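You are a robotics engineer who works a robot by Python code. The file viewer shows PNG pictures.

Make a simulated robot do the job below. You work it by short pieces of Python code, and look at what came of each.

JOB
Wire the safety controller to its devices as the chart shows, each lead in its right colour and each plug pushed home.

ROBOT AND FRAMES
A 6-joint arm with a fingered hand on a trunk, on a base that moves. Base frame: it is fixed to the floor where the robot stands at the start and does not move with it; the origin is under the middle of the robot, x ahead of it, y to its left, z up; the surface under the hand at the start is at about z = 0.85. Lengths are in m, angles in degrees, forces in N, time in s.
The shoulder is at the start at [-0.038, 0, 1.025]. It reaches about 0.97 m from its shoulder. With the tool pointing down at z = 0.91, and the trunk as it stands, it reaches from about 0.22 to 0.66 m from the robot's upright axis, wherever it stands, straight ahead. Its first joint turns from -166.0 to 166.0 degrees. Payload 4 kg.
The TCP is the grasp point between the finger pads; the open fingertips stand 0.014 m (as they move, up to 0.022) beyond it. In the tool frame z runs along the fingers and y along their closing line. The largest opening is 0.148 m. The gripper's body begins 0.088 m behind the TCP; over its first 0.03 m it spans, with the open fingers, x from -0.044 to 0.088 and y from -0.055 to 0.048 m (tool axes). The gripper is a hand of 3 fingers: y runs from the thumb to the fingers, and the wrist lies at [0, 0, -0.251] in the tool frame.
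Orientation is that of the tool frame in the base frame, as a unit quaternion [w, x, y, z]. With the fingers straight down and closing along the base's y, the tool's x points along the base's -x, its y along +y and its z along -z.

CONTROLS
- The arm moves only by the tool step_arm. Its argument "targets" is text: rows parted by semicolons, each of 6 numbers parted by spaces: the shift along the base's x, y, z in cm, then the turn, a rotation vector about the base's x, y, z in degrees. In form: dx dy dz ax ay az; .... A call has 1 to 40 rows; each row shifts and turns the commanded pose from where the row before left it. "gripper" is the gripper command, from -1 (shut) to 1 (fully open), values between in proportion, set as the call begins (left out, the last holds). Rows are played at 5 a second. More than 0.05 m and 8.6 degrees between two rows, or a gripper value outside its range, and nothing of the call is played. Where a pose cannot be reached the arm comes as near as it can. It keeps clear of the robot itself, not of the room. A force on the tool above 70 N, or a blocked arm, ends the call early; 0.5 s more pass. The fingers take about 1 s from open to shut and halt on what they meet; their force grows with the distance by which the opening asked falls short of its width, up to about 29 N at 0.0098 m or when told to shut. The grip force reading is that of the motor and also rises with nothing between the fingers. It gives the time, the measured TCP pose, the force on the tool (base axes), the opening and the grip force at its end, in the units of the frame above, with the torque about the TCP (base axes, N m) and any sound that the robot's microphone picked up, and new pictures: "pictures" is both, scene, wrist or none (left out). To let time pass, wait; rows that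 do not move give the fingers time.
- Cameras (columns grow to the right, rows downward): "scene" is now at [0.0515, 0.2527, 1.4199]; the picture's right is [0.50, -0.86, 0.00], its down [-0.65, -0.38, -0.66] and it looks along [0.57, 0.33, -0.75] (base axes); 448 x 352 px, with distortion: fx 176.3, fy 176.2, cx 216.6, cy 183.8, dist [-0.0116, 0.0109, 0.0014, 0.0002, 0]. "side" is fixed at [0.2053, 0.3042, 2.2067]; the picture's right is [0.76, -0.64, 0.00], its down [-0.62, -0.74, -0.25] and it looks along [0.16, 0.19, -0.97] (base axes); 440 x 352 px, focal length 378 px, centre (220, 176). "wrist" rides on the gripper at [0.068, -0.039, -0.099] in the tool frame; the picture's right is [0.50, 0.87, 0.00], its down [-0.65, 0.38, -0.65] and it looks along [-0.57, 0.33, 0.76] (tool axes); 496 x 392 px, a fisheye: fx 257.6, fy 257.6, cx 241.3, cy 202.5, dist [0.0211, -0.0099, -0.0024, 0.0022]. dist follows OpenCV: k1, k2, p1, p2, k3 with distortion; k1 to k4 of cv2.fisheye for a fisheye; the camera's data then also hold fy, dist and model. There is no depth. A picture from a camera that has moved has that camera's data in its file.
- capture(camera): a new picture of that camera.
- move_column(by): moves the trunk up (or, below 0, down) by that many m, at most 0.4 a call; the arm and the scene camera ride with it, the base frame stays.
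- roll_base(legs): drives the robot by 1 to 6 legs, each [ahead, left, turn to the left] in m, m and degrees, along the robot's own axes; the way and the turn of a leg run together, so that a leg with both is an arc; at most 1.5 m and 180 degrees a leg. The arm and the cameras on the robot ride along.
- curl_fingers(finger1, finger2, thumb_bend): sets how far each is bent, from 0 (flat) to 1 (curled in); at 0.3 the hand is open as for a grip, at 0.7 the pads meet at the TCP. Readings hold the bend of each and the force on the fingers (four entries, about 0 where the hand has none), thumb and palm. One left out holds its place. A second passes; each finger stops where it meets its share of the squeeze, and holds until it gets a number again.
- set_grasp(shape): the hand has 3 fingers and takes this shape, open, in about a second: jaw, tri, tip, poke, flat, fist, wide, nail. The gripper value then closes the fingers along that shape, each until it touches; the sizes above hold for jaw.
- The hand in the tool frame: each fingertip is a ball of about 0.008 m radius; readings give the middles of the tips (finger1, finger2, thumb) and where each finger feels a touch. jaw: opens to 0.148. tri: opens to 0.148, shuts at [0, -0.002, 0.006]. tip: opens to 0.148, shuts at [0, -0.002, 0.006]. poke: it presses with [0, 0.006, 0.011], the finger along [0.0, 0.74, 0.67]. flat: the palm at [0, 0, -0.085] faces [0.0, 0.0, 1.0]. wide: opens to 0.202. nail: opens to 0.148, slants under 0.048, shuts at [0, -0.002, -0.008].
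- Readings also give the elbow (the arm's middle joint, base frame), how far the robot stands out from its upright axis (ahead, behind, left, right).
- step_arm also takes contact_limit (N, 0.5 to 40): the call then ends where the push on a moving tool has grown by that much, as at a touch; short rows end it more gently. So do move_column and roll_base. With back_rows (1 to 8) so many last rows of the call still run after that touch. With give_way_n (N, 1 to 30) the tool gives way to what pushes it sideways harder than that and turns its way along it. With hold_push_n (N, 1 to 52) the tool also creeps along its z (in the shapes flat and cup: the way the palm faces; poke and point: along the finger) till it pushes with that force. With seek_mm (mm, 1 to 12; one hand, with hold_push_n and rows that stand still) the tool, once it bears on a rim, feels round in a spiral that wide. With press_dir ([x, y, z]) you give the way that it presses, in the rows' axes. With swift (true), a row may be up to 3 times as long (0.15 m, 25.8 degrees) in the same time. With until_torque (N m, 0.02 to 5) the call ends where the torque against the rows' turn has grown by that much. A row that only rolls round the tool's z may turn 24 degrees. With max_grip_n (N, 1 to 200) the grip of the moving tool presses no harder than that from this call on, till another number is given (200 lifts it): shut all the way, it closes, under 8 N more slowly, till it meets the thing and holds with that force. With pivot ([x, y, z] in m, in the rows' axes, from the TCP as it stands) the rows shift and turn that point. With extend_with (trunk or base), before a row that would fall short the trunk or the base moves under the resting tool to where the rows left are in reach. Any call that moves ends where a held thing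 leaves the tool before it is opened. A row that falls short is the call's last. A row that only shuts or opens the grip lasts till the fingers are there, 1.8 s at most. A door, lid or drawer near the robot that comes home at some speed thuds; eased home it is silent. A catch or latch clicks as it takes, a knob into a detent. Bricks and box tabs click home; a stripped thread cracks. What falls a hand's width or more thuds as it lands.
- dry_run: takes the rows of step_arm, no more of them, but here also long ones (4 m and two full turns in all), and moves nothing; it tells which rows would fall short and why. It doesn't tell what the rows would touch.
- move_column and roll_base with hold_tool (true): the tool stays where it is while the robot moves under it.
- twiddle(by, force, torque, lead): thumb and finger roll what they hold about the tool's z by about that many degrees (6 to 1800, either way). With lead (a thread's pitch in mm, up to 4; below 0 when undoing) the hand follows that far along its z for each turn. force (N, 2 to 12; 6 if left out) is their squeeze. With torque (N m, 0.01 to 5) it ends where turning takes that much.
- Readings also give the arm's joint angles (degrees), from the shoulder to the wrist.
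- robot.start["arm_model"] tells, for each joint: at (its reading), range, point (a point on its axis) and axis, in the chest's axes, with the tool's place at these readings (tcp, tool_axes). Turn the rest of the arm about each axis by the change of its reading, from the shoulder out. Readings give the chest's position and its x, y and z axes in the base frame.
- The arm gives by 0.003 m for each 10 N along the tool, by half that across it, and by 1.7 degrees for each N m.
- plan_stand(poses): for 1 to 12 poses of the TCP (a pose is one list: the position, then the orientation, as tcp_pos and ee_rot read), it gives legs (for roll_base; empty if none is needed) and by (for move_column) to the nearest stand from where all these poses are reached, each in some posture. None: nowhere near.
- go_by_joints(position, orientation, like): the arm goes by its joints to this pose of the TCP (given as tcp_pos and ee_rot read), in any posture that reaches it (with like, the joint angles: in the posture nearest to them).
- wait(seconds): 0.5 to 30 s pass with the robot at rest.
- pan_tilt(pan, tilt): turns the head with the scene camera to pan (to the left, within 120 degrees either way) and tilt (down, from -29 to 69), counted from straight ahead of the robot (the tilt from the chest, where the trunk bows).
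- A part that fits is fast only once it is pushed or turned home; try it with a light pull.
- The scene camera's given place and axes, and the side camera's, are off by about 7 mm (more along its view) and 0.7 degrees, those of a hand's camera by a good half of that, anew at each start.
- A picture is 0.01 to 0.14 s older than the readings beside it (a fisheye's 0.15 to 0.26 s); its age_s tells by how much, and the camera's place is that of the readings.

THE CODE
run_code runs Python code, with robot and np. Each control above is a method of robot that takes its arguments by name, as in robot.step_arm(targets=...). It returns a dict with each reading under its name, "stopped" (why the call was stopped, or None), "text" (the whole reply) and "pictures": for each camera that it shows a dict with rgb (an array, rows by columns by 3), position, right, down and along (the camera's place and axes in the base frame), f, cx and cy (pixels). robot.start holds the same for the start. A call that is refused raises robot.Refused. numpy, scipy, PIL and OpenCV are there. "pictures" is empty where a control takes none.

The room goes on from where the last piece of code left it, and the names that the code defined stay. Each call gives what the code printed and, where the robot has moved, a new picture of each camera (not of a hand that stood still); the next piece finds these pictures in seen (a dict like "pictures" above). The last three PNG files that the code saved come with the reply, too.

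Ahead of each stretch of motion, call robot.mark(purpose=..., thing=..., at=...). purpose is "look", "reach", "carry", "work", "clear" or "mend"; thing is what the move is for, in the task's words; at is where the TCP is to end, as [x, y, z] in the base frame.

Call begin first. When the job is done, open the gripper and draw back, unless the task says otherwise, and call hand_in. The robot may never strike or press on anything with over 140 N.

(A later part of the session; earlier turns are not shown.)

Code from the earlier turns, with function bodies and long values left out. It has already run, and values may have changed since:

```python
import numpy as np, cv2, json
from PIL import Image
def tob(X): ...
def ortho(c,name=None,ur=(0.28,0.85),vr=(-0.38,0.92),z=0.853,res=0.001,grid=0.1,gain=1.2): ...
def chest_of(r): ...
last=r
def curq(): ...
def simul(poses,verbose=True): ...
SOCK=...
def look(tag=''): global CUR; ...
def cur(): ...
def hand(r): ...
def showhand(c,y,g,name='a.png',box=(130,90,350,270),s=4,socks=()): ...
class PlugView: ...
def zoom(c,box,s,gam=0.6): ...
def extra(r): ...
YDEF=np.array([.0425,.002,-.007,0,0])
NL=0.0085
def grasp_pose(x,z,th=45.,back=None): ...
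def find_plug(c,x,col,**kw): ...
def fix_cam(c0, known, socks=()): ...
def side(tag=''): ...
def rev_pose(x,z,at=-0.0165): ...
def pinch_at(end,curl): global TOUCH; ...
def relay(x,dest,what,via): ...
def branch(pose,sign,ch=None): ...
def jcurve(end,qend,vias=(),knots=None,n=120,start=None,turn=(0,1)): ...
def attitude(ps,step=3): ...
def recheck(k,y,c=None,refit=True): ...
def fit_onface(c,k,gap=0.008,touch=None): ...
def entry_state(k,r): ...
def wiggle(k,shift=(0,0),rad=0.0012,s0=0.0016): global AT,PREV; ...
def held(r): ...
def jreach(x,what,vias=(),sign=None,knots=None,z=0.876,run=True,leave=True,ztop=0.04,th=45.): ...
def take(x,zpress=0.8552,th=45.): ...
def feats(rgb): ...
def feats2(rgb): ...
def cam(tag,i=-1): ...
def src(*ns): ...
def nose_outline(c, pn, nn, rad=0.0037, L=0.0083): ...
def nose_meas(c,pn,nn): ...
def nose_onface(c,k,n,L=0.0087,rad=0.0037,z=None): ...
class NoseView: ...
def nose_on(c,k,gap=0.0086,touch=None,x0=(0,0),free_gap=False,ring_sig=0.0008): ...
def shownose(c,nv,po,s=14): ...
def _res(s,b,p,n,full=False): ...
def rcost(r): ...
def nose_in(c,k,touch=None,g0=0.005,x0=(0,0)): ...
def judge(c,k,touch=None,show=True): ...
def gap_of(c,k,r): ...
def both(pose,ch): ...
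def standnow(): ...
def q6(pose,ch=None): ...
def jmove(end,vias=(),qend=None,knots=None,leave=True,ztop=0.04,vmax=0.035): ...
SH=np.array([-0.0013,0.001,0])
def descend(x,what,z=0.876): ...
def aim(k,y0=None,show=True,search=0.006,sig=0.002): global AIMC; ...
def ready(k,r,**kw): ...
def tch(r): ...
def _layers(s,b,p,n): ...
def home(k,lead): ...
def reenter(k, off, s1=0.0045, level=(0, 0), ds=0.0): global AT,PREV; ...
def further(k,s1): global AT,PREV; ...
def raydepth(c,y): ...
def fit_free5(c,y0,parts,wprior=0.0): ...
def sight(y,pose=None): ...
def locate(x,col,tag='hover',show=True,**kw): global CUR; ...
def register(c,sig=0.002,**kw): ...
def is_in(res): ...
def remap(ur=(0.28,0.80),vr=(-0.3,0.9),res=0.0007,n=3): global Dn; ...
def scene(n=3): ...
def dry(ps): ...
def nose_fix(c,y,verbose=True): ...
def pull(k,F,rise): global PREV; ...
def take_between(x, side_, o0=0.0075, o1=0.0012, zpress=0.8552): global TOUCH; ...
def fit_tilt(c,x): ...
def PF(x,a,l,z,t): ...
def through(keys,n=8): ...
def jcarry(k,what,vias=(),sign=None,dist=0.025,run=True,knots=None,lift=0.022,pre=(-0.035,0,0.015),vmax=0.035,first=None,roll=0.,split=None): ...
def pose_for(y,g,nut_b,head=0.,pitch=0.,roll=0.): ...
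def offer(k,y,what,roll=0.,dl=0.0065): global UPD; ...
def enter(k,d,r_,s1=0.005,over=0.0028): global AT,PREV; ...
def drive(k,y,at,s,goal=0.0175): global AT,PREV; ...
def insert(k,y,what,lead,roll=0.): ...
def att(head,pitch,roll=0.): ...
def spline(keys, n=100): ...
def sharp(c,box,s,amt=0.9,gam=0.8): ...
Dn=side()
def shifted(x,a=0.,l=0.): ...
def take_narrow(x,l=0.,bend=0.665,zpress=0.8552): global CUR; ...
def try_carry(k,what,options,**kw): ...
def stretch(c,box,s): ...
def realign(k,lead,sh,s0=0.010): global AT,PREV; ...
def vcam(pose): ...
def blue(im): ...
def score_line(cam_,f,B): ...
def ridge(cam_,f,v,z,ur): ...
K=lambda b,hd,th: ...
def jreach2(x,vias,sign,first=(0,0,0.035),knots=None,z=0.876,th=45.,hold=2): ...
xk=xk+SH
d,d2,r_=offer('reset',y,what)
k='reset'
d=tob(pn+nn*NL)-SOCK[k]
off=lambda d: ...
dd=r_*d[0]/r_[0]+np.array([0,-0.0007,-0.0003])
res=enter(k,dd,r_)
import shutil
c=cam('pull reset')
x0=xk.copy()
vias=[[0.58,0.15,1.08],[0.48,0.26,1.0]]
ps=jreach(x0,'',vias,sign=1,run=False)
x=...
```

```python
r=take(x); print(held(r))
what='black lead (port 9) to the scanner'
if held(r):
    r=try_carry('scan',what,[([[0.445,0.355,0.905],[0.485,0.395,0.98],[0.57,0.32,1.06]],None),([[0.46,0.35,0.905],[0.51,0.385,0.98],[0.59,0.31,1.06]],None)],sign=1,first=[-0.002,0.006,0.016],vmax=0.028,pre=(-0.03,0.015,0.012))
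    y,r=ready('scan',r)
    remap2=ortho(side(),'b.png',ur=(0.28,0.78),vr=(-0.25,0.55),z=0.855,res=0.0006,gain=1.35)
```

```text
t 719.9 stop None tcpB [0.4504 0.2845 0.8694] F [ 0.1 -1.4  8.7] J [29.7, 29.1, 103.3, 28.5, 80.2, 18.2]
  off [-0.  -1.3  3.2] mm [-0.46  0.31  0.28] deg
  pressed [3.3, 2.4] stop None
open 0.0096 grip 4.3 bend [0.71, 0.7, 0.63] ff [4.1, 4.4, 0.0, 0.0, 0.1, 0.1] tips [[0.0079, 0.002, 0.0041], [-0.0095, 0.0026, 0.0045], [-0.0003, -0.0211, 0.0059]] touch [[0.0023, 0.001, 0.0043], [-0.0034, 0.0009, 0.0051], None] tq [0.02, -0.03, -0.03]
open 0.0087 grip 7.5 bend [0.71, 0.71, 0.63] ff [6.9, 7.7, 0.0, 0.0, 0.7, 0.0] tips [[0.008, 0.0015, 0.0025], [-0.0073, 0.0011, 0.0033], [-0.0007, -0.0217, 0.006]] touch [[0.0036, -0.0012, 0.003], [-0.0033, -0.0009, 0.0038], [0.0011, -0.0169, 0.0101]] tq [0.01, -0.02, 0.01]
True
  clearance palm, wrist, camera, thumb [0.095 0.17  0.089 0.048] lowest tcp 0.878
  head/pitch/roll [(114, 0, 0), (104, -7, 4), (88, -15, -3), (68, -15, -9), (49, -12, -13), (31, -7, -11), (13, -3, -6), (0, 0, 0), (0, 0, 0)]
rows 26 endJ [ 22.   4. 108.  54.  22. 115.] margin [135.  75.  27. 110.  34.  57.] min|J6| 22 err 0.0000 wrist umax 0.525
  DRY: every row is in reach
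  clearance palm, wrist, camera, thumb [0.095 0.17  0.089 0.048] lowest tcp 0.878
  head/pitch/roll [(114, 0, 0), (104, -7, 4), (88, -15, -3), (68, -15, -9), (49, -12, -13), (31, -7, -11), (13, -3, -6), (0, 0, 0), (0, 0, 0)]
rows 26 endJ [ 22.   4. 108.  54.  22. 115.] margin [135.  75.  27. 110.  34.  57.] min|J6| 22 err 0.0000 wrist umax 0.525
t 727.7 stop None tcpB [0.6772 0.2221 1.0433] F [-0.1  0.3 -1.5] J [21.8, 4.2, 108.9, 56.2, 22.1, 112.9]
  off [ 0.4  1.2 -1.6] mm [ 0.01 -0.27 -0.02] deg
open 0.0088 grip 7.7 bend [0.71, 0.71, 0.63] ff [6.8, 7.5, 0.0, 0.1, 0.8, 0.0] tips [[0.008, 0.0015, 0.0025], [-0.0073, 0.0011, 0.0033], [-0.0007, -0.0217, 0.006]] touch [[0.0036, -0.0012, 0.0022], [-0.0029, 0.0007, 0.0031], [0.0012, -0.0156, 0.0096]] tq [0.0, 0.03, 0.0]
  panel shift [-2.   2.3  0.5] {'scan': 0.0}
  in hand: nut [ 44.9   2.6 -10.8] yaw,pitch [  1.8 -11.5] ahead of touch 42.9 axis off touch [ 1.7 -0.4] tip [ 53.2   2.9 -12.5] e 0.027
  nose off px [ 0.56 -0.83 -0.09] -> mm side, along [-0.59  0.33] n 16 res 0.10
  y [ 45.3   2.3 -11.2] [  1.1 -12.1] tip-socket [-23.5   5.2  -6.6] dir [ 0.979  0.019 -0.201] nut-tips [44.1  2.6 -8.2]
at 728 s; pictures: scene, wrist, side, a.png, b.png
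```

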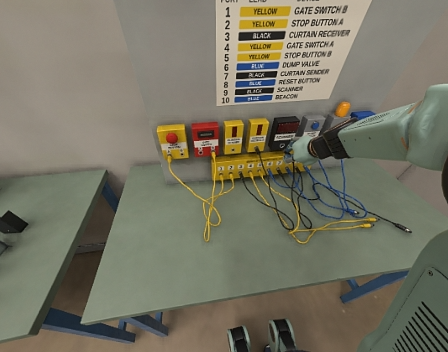

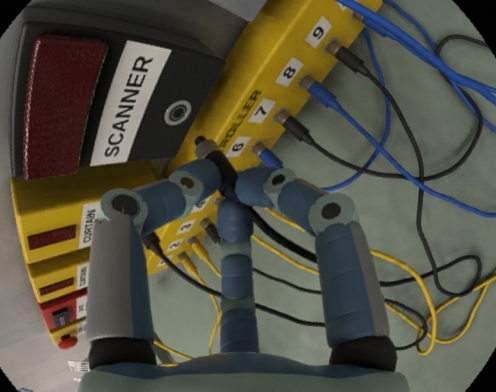

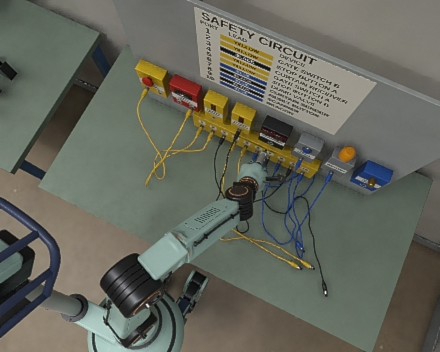

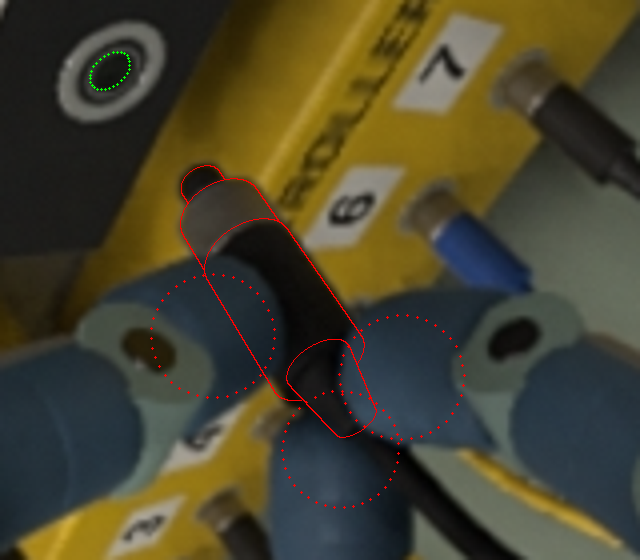

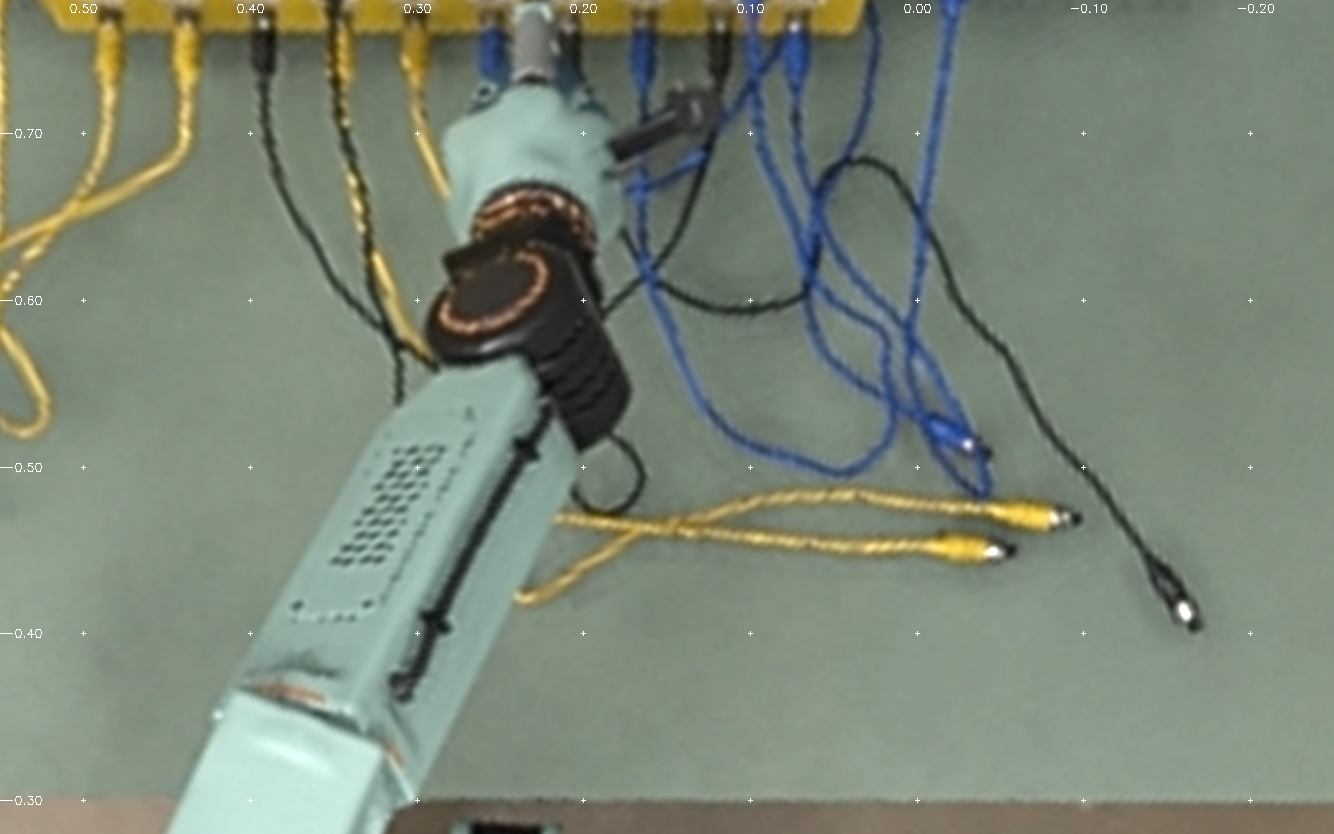

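```python
d,d2,r_=offer('scan',y,what); hand(last)
c=cam('offer scan'); showhand(c,y,'T','a.png',box=(150,95,310,235),s=4,socks=[SOCK['scan']])
```

```text
rows 10 endJ [ 22.   6. 114. 107.  21.  63.] margin [142.  88.  32.  57.  94.  62.] min|J6| 19 err 0.0000 wrist umax 0.495
t 730.2 stop None tcpB [0.6925 0.2147 1.0447] F [-0.7  0.4  0.1] J [22.8, 5.7, 114.6, 106.6, 21.4, 63.9]
  off [-0.7 -2.4  1.4] mm [ 0.11  0.15 -0.01] deg
  F [-0.2  0.1 -0.4]
  panel shift [-2.1  1.3  1.1] {'scan': 0.0}
  tip-socket [-5.7 -2.7  3.1] off the sight line: by the earlier fit [ 0.67 -1.19] seen now [ 0.48 -1.52] ring [ 0.6 -0.8] cost 0.338
open 0.0088 grip 7.3 bend [0.71, 0.71, 0.63] ff [6.9, 7.2, 0.0, 0.0, 0.6, 0.0] tips [[0.008, 0.0015, 0.0025], [-0.0073, 0.0011, 0.0033], [-0.0007, -0.0217, 0.006]] touch [[0.0042, -0.0013, 0.0026], [-0.0026, -0.0001, 0.0023], [0.0014, -0.0162, 0.0099]] tq [-0.02, 0.02, 0.01]
at 730 s; pictures: scene, wrist, side, c.png, a.png
```

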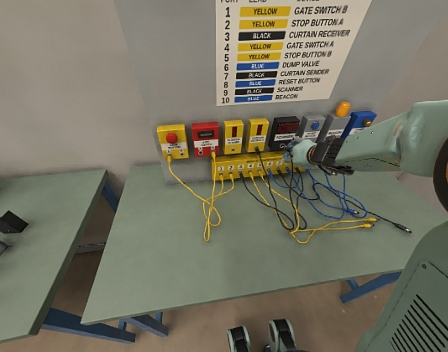

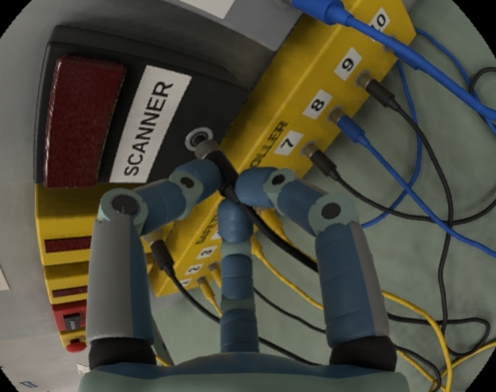

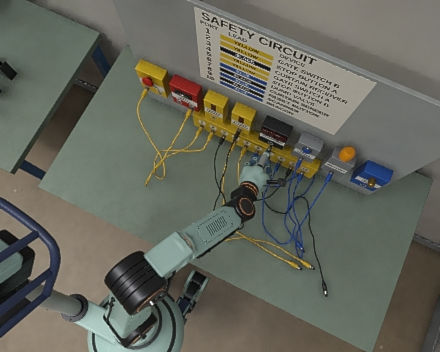

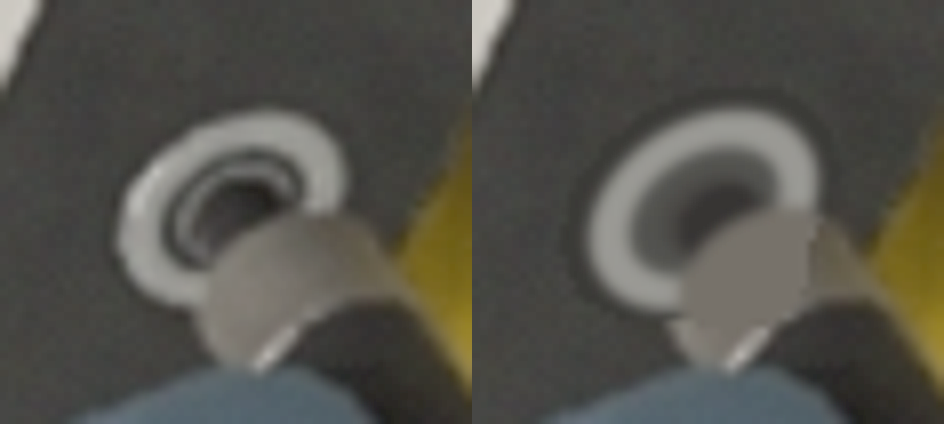

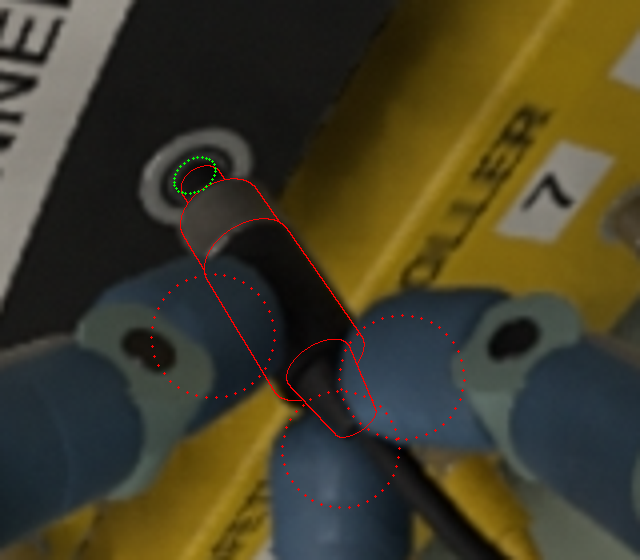

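```python
res=enter('scan',0.45*(d-[0,0.0006,-0.0008])+0.55*d2,r_); print(res); hand(last)
c=cam('entry'); Image.fromarray(zoom(c,(165,105,275,215),7)).save('b.png')
```

```text
t 732.5 stop None tcpB [0.702  0.2169 1.0421] F [-4.   0.2 -1.1] J [21.8, 6.9, 113.1, 106.9, 20.6, 64.1]
  off [-0.8 -2.5  0.9] mm [0.09 0.11 0.09] deg
  force [-3.3  0.6 -1. ] [7.5, 8.5]
  on rim: ring [ 2.1 -1.9] nose off [-1.1  -0.11] cost 0.402 | in hole: gap 7.2 cost 0.402
(array([-0.0011, -0.0001]), np.float64(0.007242837084130897), 0.40177686223266124, 0.4020802098803914, np.float64(3.3493882801088004))
open 0.0088 grip 8.4 bend [0.71, 0.71, 0.63] ff [7.5, 8.5, 0.0, 0.0, 0.0, 0.1] tips [[0.008, 0.0015, 0.0025], [-0.0073, 0.0011, 0.0033], [0.0, -0.0208, 0.006]] touch [[0.0039, -0.0008, 0.0035], [-0.004, 0.0007, 0.004], None] tq [0.03, -0.01, 0.01]
at 733 s; pictures: scene, wrist, side, a.png, b.png
```

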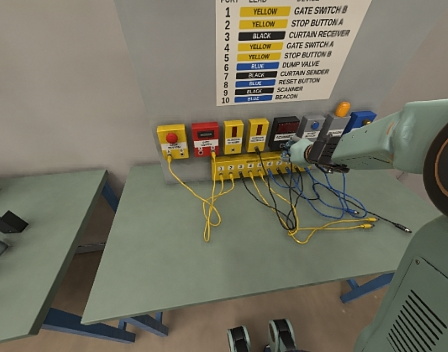

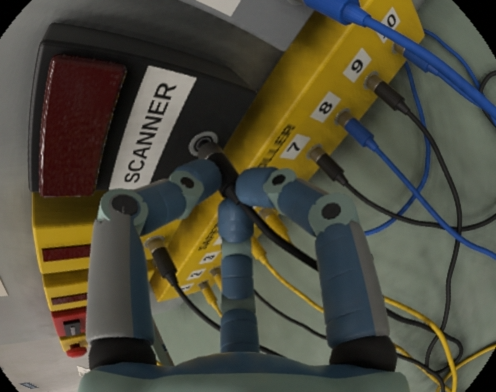

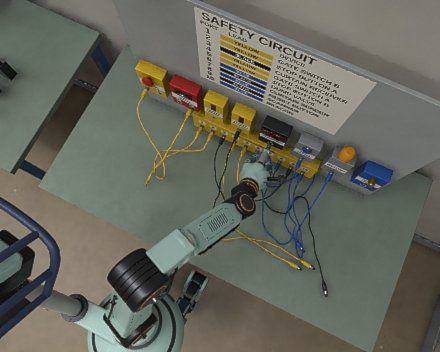

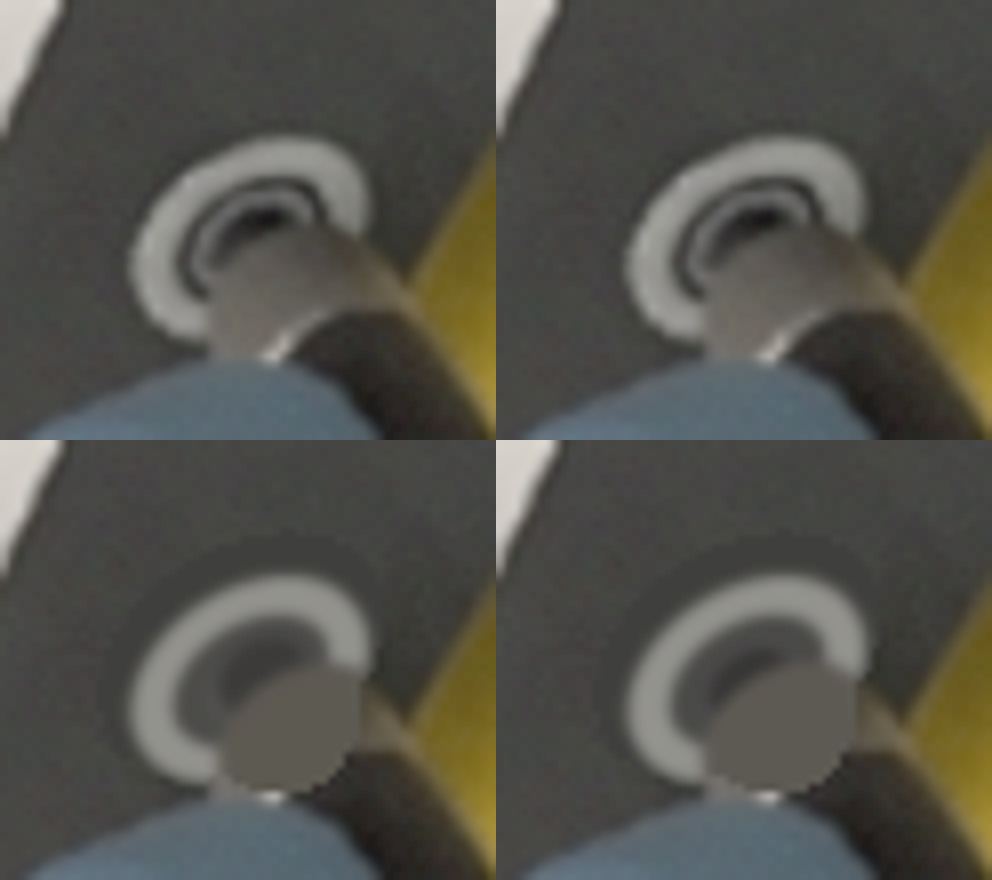

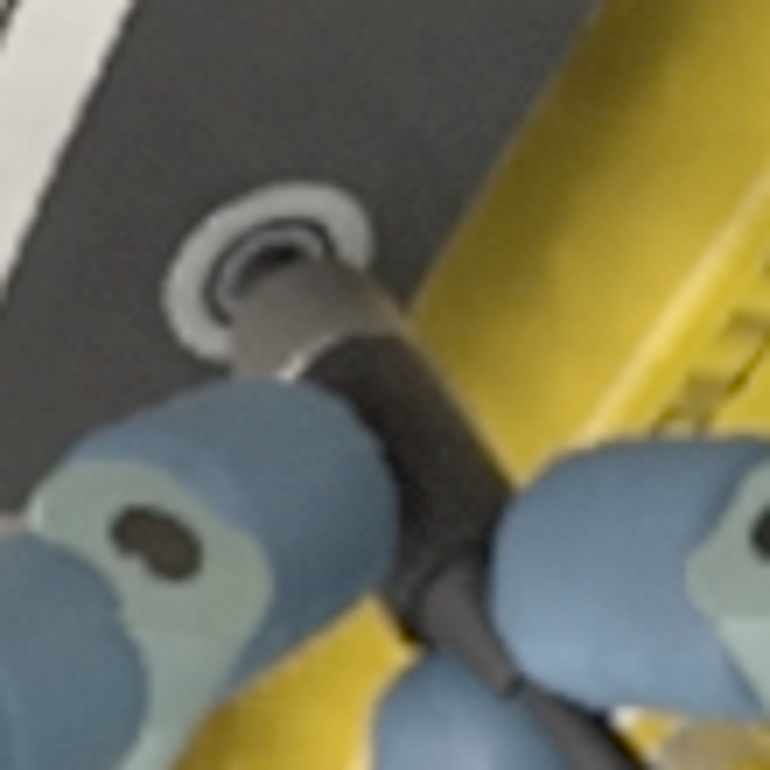

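```python
res=further('scan',0.008); hand(last)
c=cam('entry'); Image.fromarray(zoom(c,(165,105,275,215),7)).save('b.png')
```

```text
t 733.6 stop None tcpB [0.7046 0.2189 1.0427] F [-6.2  0.4 -0.8] J [21.7, 7.1, 112.6, 105.9, 20.3, 65.2]
  off [-1.2 -0.5  0.7] mm [ 0.11  0.17 -0.08] deg
  force [-6.5  0.6 -0.7] [8.8, 9.9] None
  on rim: ring [ 1.3 -1.7] nose off [-2.8   2.28] cost 0.480 | in hole: gap 6.2 cost 0.495
open 0.0091 grip 9.6 bend [0.71, 0.71, 0.63] ff [8.8, 9.9, 0.0, 0.1, 0.1, 0.1] tips [[0.008, 0.0015, 0.0025], [-0.0073, 0.0011, 0.0033], [0.0, -0.0208, 0.006]] touch [[0.0039, -0.0005, 0.0022], [-0.004, -0.0002, 0.0041], None] tq [-0.01, 0.05, -0.01]
at 734 s; pictures: scene, wrist, side, a.png, b.png
```

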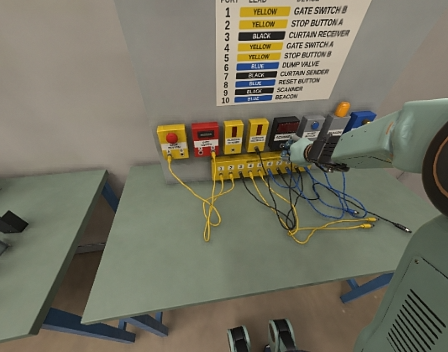

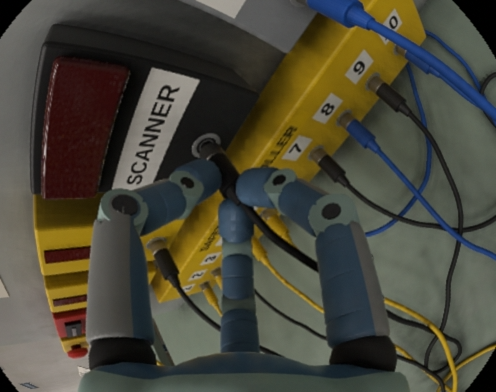

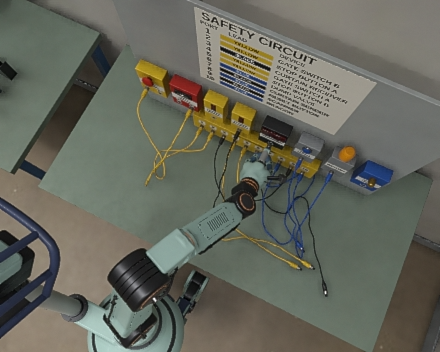

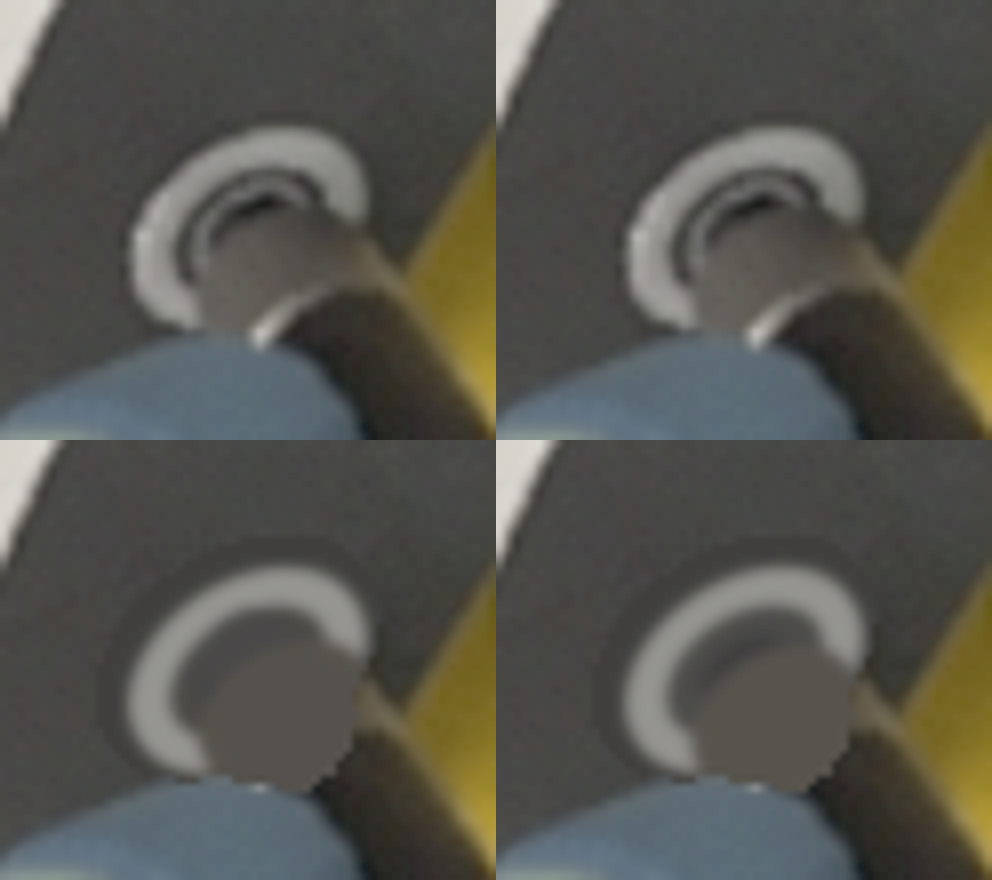

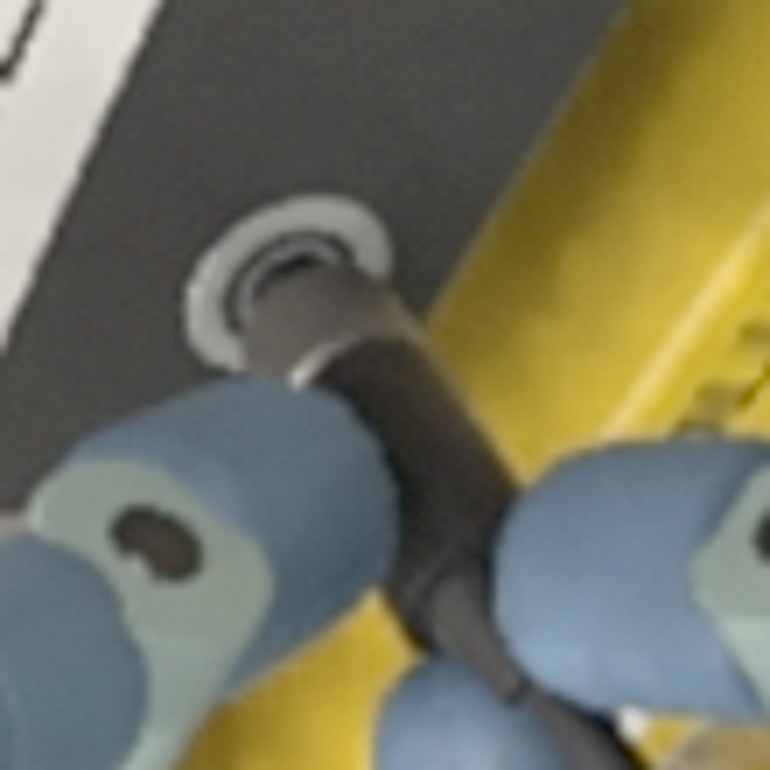

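```python
home('scan','kB'); hand(last)
```

```text
t 734.9 stop None tcpB [0.7116 0.2181 1.0439] F [-13.8   0.4  -2.3] J [21.3, 7.8, 110.8, 103.5, 19.6, 67.9]
  off [-3.7 -1.3 -0.4] mm [ 0.03  0.31 -0.06] deg
  push 13.8 N snap [10.2, 13.4, 0.0, 0.1, 0.0, 0.0]
t 736.3 stop None tcpB [0.7083 0.2193 1.0401] F [ 5.8 -0.3 -1. ] J [21.5, 7.5, 112.4, 107.3, 20.4, 63.8]
  off [ 5.  -0.1 -0.1] mm [ 0.04 -0.11  0.1 ] deg
  pull 6.1 N None
  HOME
open 0.0079 grip 6.3 bend [0.71, 0.71, 0.63] ff [6.0, 6.3, 0.0, 0.1, 0.5, 0.0] tips [[0.0077, 0.0002, 0.0024], [-0.0082, 0.0, 0.0029], [-0.0004, -0.0214, 0.0068]] touch [[0.0042, -0.0018, 0.0034], [-0.0031, -0.0009, 0.0039], [-0.0002, -0.0163, 0.0097]] tq [-0.01, 0.01, 0.0]
at 736 s; pictures: scene, wrist, side, a.png
```

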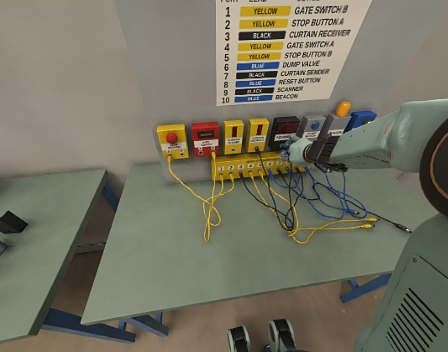

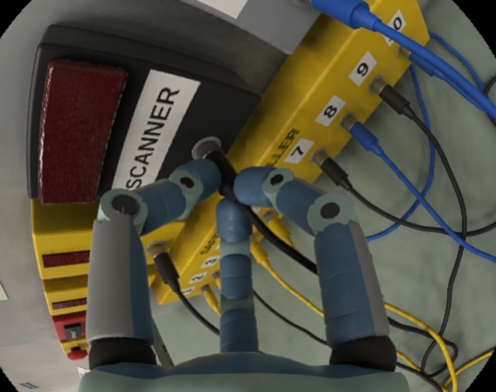

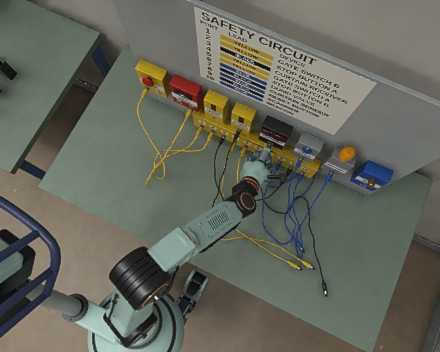

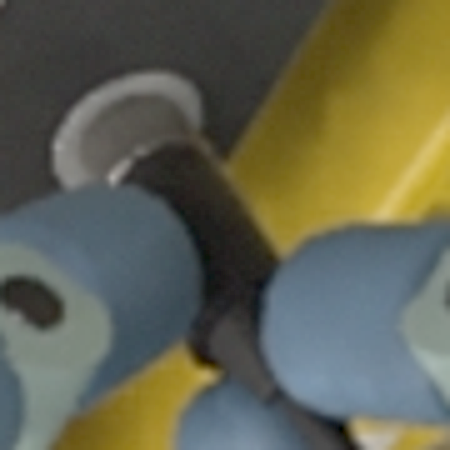

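```python
remap(ur=(0.36,0.78),vr=(-0.22,0.45),res=0.0005,n=4)
x0,e=find_plug(Dn,[0.452,-0.027,-93],'y',ru=0.008,rh=12); x0=x0+SH; print(x0,e)
ch=chest_of(last); print(both(grasp_pose(x0,0.876),ch))
for ro in(0,10,15,20): print(ro,both(pose_for(YDEF,'T',SOCK['stopB']+[-0.025-NL,0,0.001],roll=ro),ch),both(pose_for(YDEF,'T',SOCK['stopB']+[0.008-NL,0,0.001],roll=ro),ch))
vias=[[0.56,0.17,1.08],[0.47,0.04,1.0]]
ps=jreach(x0,'',vias,sign=1,run=False); dry(ps)
S=scene(3); Image.fromarray(sharp(S,(230,150,420,270),7)).save('b.png')
```

```text
[  0.449   -0.0277 -97.8455] 0.028597455600324187
[29, 20, 117, -70, 39, -51] | [110, -39, 129] 
0 [-35, 11, 100, -59, 33, -105] | [121, -33, 75]  [-32, 15, 93, -55, 33, -111] | [125, -33, 69] 
10 [-31, 9, 103, -55, 23, -103] | [125, -23, 77]  [-29, 13, 97, -49, 23, -110] | [131, -23, 70] 
15 [-29, 8, 105, -53, 17, -102] | [127, -17, 78]  [-27, 12, 99, -44, 18, -112] | [136, -18, 68] 
20 [-27, 7, 107, -49, 12, -103] | [131, -12, 77]  [-25, 11, 100, -37, 12, -116] | [143, -12, 64] 
  clearance palm, wrist, camera, thumb [0.079 0.198 0.079 0.02 ] lowest tcp 0.887
  head/pitch/roll [(-1, 11, 0), (-17, 9, 4), (-46, 6, 8), (-73, 0, 6), (-97, 0, 0), (-97, 0, 0)]
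rows 22 endJ [ 29.  20. 117. 110. -39. 129.] margin [133.  69.  15.  52.  75.  43.] min|J6| 0 err 0.0000 wrist umax 0.497
  DRY: every row is in reach
at 736 s; pictures: scene, wrist, side, a.png, b.png
```

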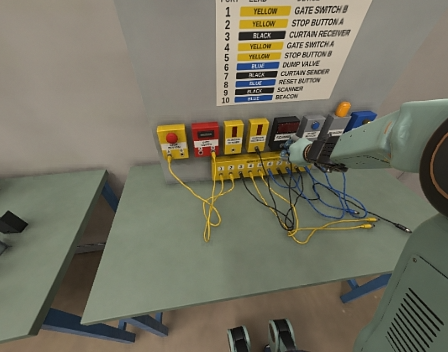

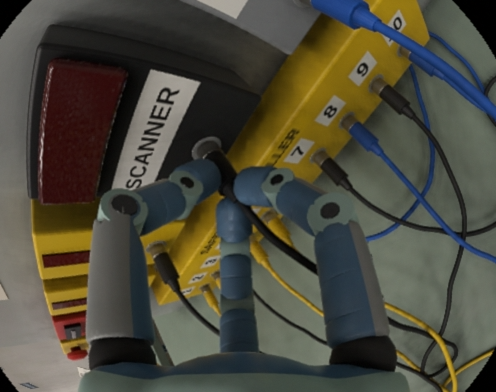

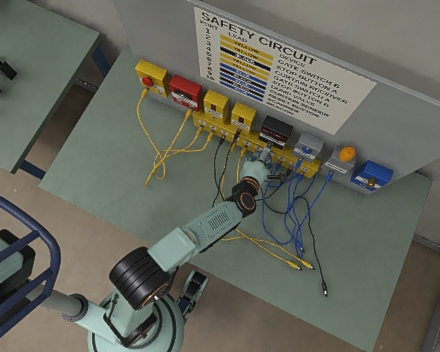

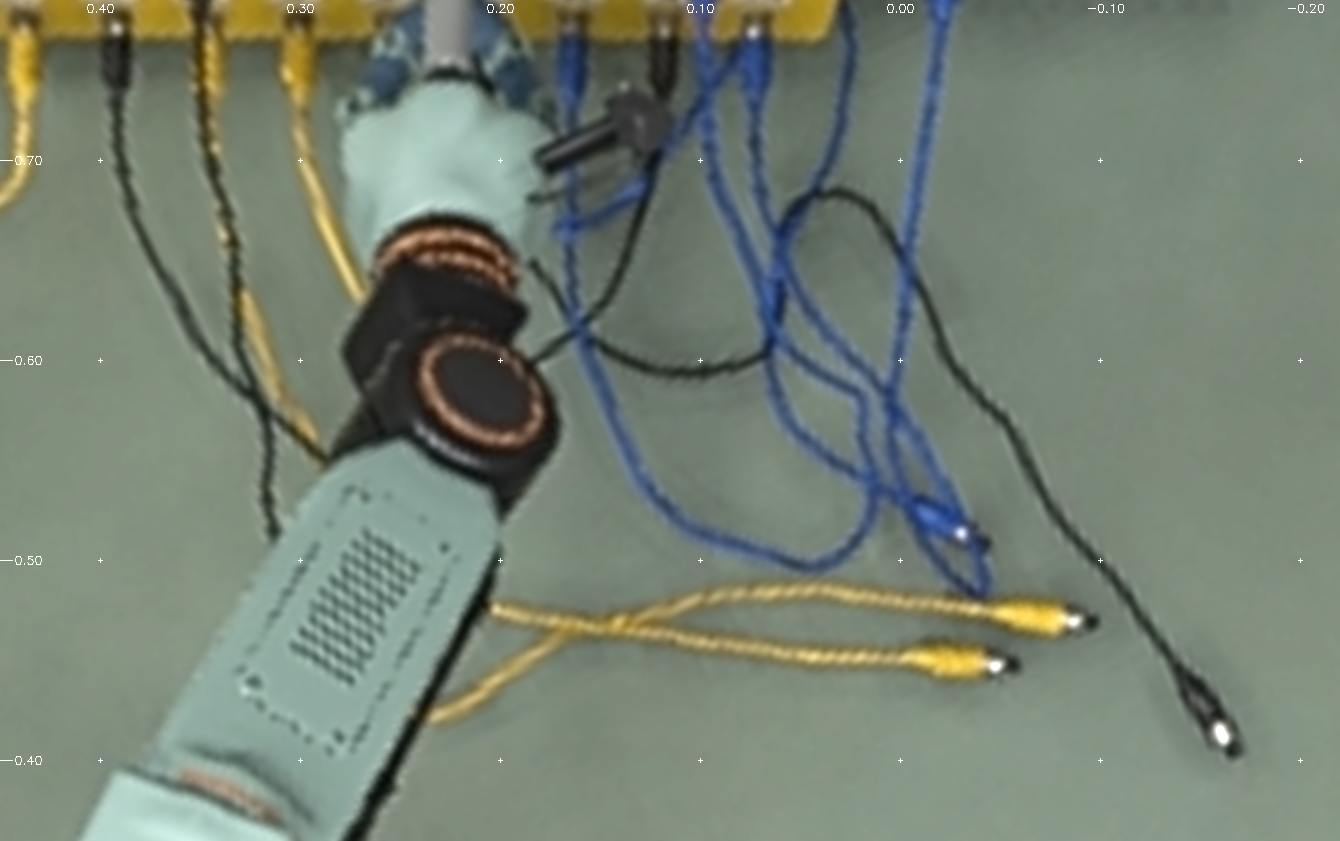

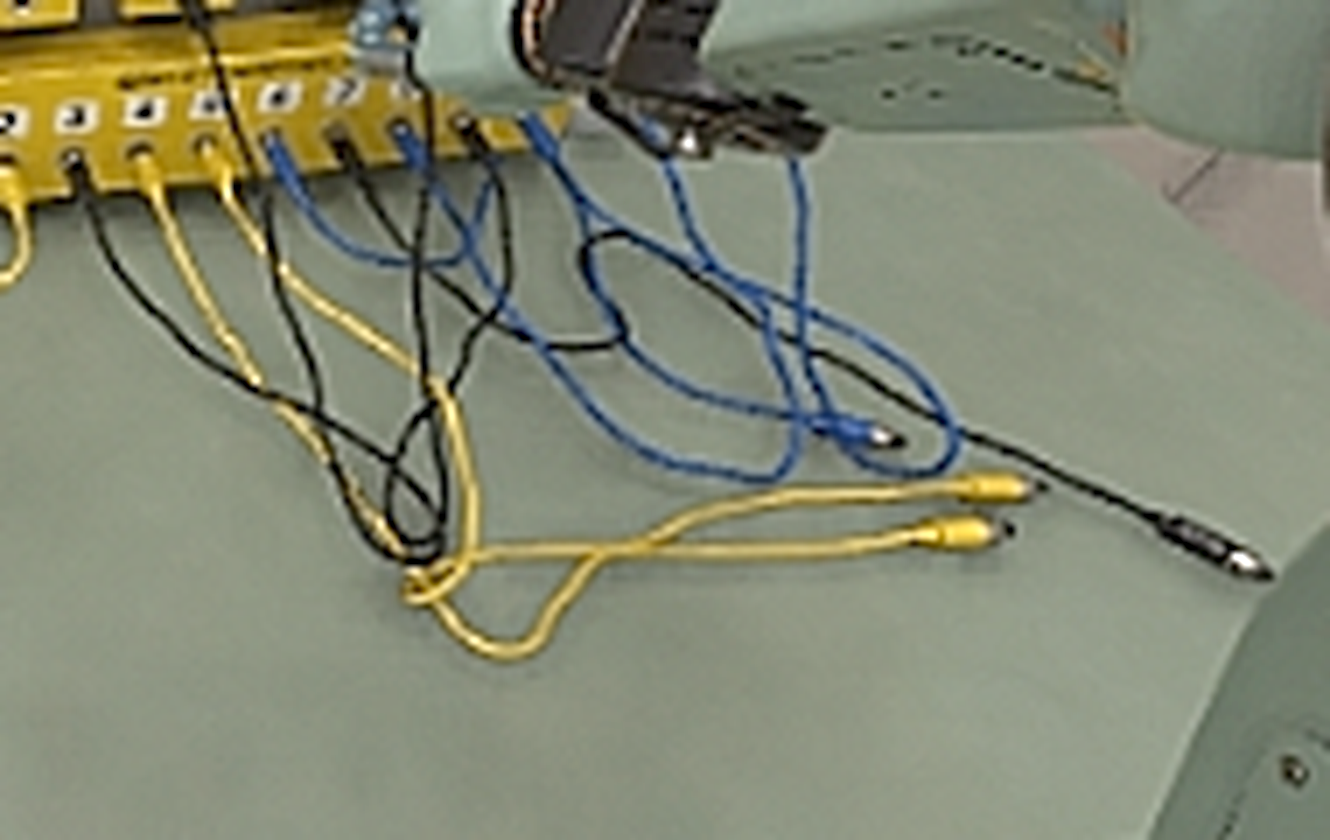

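```python
r=jreach(x0,'yellow lead (port 5)',vias,sign=1); x=locate(x0,'y',ru=.009,rh=12)
```

```text
clearance palm, wrist, camera, thumb [0.079 0.198 0.079 0.02 ] lowest tcp 0.887
  head/pitch/roll [(-1, 11, 0), (-17, 9, 4), (-46, 6, 8), (-73, 0, 6), (-97, 0, 0), (-97, 0, 0)]
rows 22 endJ [ 29.  20. 117. 110. -39. 129.] margin [133.  69.  15.  52.  75.  43.] min|J6| 0 err 0.0000 wrist umax 0.497
t 738.6 stop None tcpB [0.5587 0.1683 1.0806] F [ 0.3  0.3 -0.1] J [24.1, -13.9, 130.1, 94.1, 0.5, 99.3]
  off [107.3 178.6 193.6] mm [ -5.3  -10.31  65.62] deg
{'out of reach, approached as far as the arm can': "row 8 (row 8: the arm can't take that pose from this posture; short by 0.026 m and 7.0 degrees)"}
  plug [  0.44    -0.0337 -85.8455] e nan dz -63.7 tips rel [[-202.5, 122.6, 144.0], [-232.4, 143.4, 148.2]]
at 739 s; pictures: scene, wrist, side, a.png
```

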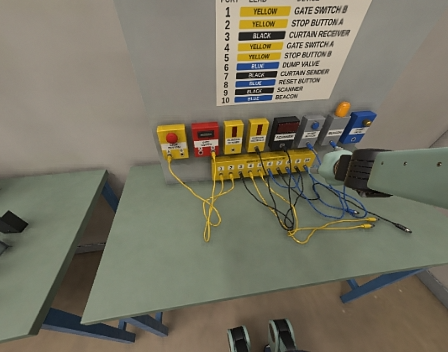

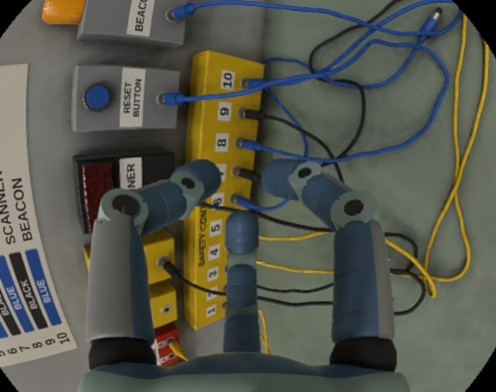

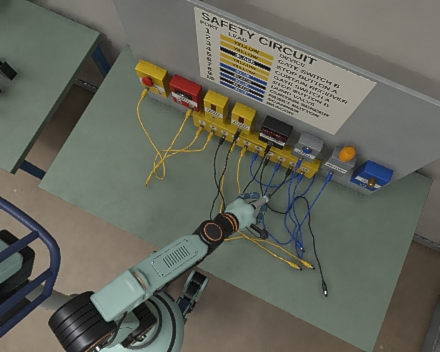

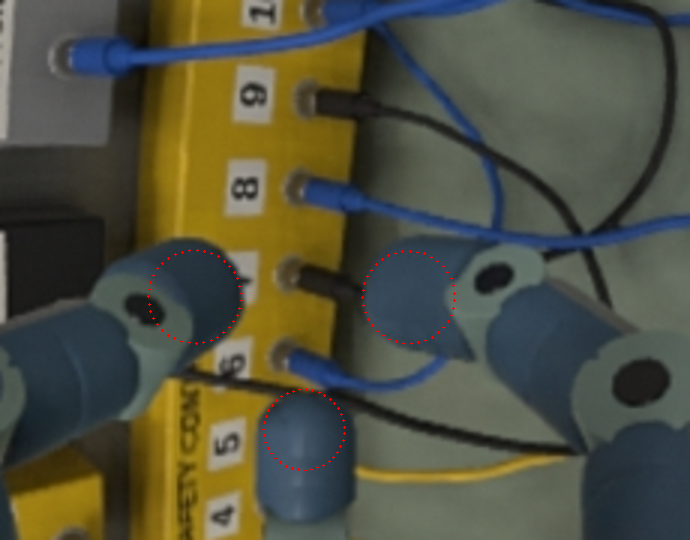

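```python
print(last['text'][:900]); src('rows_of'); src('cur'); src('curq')
CMD=None; cP=look('stalled'); print(tob(cur()[0]),np.degrees(curq()).round(1))
print(robot.dry_run(targets='0 0 0 0 0 0')['text'][:400]); print([ (cur()[0]+cur()[1]@t).round(3) for t in np.array(last['fingertips'])])
Image.fromarray(sharp(cP,(250,0,496,340),4)).save('a.png')
```

```text
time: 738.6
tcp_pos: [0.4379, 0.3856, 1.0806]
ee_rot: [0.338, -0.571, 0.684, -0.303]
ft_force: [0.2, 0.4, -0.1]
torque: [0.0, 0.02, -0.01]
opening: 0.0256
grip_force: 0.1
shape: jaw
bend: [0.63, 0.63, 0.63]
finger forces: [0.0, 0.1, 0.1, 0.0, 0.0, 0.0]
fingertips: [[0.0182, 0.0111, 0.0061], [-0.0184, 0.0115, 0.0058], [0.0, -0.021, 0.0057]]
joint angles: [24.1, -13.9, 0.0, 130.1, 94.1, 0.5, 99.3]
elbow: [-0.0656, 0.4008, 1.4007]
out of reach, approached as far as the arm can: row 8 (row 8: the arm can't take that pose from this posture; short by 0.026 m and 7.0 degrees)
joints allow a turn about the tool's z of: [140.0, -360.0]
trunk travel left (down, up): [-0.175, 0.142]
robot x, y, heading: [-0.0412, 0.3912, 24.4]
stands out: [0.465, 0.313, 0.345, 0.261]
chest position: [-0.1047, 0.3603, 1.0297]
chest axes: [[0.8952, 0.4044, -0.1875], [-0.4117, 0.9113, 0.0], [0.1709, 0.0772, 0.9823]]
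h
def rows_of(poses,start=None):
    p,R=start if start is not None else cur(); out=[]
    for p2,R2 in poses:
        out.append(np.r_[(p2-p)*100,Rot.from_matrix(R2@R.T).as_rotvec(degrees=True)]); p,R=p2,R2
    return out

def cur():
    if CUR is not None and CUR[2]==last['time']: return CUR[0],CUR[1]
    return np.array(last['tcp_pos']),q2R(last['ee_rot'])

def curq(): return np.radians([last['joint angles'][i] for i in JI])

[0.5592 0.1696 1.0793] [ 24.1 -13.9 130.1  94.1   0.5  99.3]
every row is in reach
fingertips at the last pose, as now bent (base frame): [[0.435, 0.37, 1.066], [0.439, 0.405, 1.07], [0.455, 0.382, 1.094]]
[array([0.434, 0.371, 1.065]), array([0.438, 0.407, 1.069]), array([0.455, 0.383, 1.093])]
at 739 s; pictures: scene, wrist, side, a.png
```

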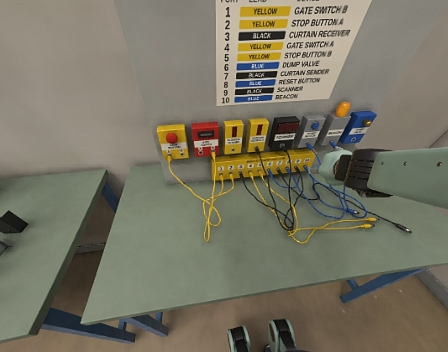

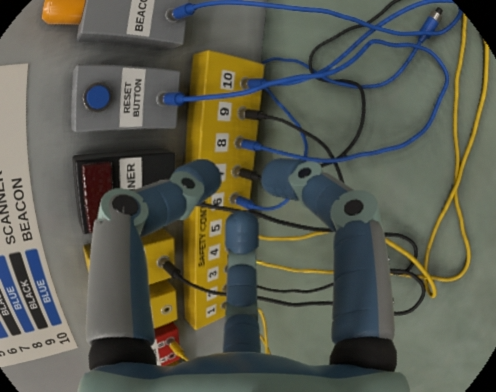

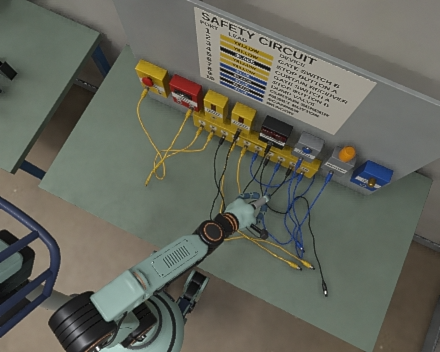

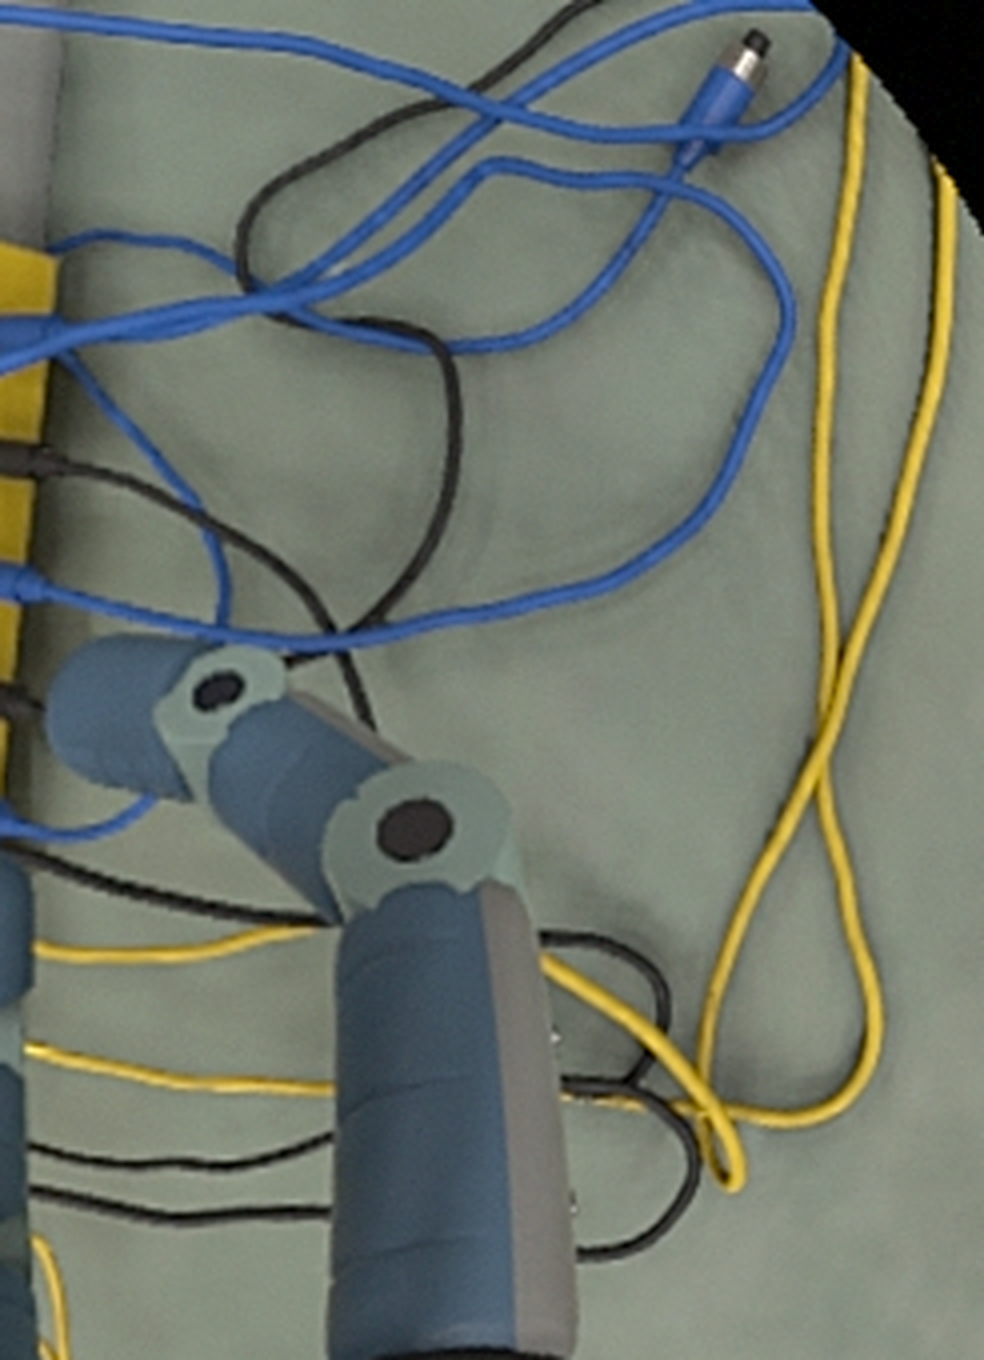

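```python
ps=jreach(x0,'',[[0.48,0.05,1.01]],sign=1,knots=[[0.25,94,-14,102]],leave=False,run=False)
Q,mg,e=simul(ps,False); print(Q[:8,3:].round().tolist())
if dry(ps):
    r=jreach(x0,'yellow lead (port 5)',[[0.48,0.05,1.01]],sign=1,knots=[[0.25,94,-14,102]],leave=False)
    if not extra(r): x=locate(x0,'y',ru=.009,rh=12)
```

```text
clearance palm, wrist, camera, thumb [0.22  0.22  0.263 0.179] lowest tcp 0.887
  head/pitch/roll [(-34, 8, 5), (-58, 5, -4), (-86, 2, -2), (-97, 0, 0)]
rows 16 endJ [ 28.  20. 117. 110. -40. 129.] margin [135.  70.  16.  52.  75.  43.] min|J6| 3 err 0.0000 wrist umax 0.476
[[95.0, -3.0, 99.0], [94.0, -9.0, 100.0], [94.0, -15.0, 102.0], [95.0, -20.0, 104.0], [96.0, -25.0, 107.0], [99.0, -29.0, 109.0], [101.0, -32.0, 112.0], [104.0, -35.0, 115.0]]
  DRY: every row is in reach
  clearance palm, wrist, camera, thumb [0.22  0.22  0.263 0.179] lowest tcp 0.887
  head/pitch/roll [(-34, 8, 5), (-58, 5, -4), (-86, 2, -2), (-97, 0, 0)]
rows 16 endJ [ 28.  20. 117. 110. -40. 129.] margin [135.  70.  16.  52.  75.  43.] min|J6| 3 err 0.0000 wrist umax 0.476
t 741.8 stop None tcpB [ 0.4495 -0.0111  0.8881] F [-0.4 -0.4 -0.7] J [28.7, 20.1, 116.5, 110.4, -39.4, 128.3]
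  off [-1.9 -0.8  1.1] mm [ 0.02  0.21 -0.04] deg
  plug [  0.4489  -0.0283 -94.7572] e 0.019 dz -0.2 tips rel [[-43.0, -17.4, 18.6], [-41.5, 19.2, 18.4]]
at 742 s; pictures: scene, wrist, side, a.png
```

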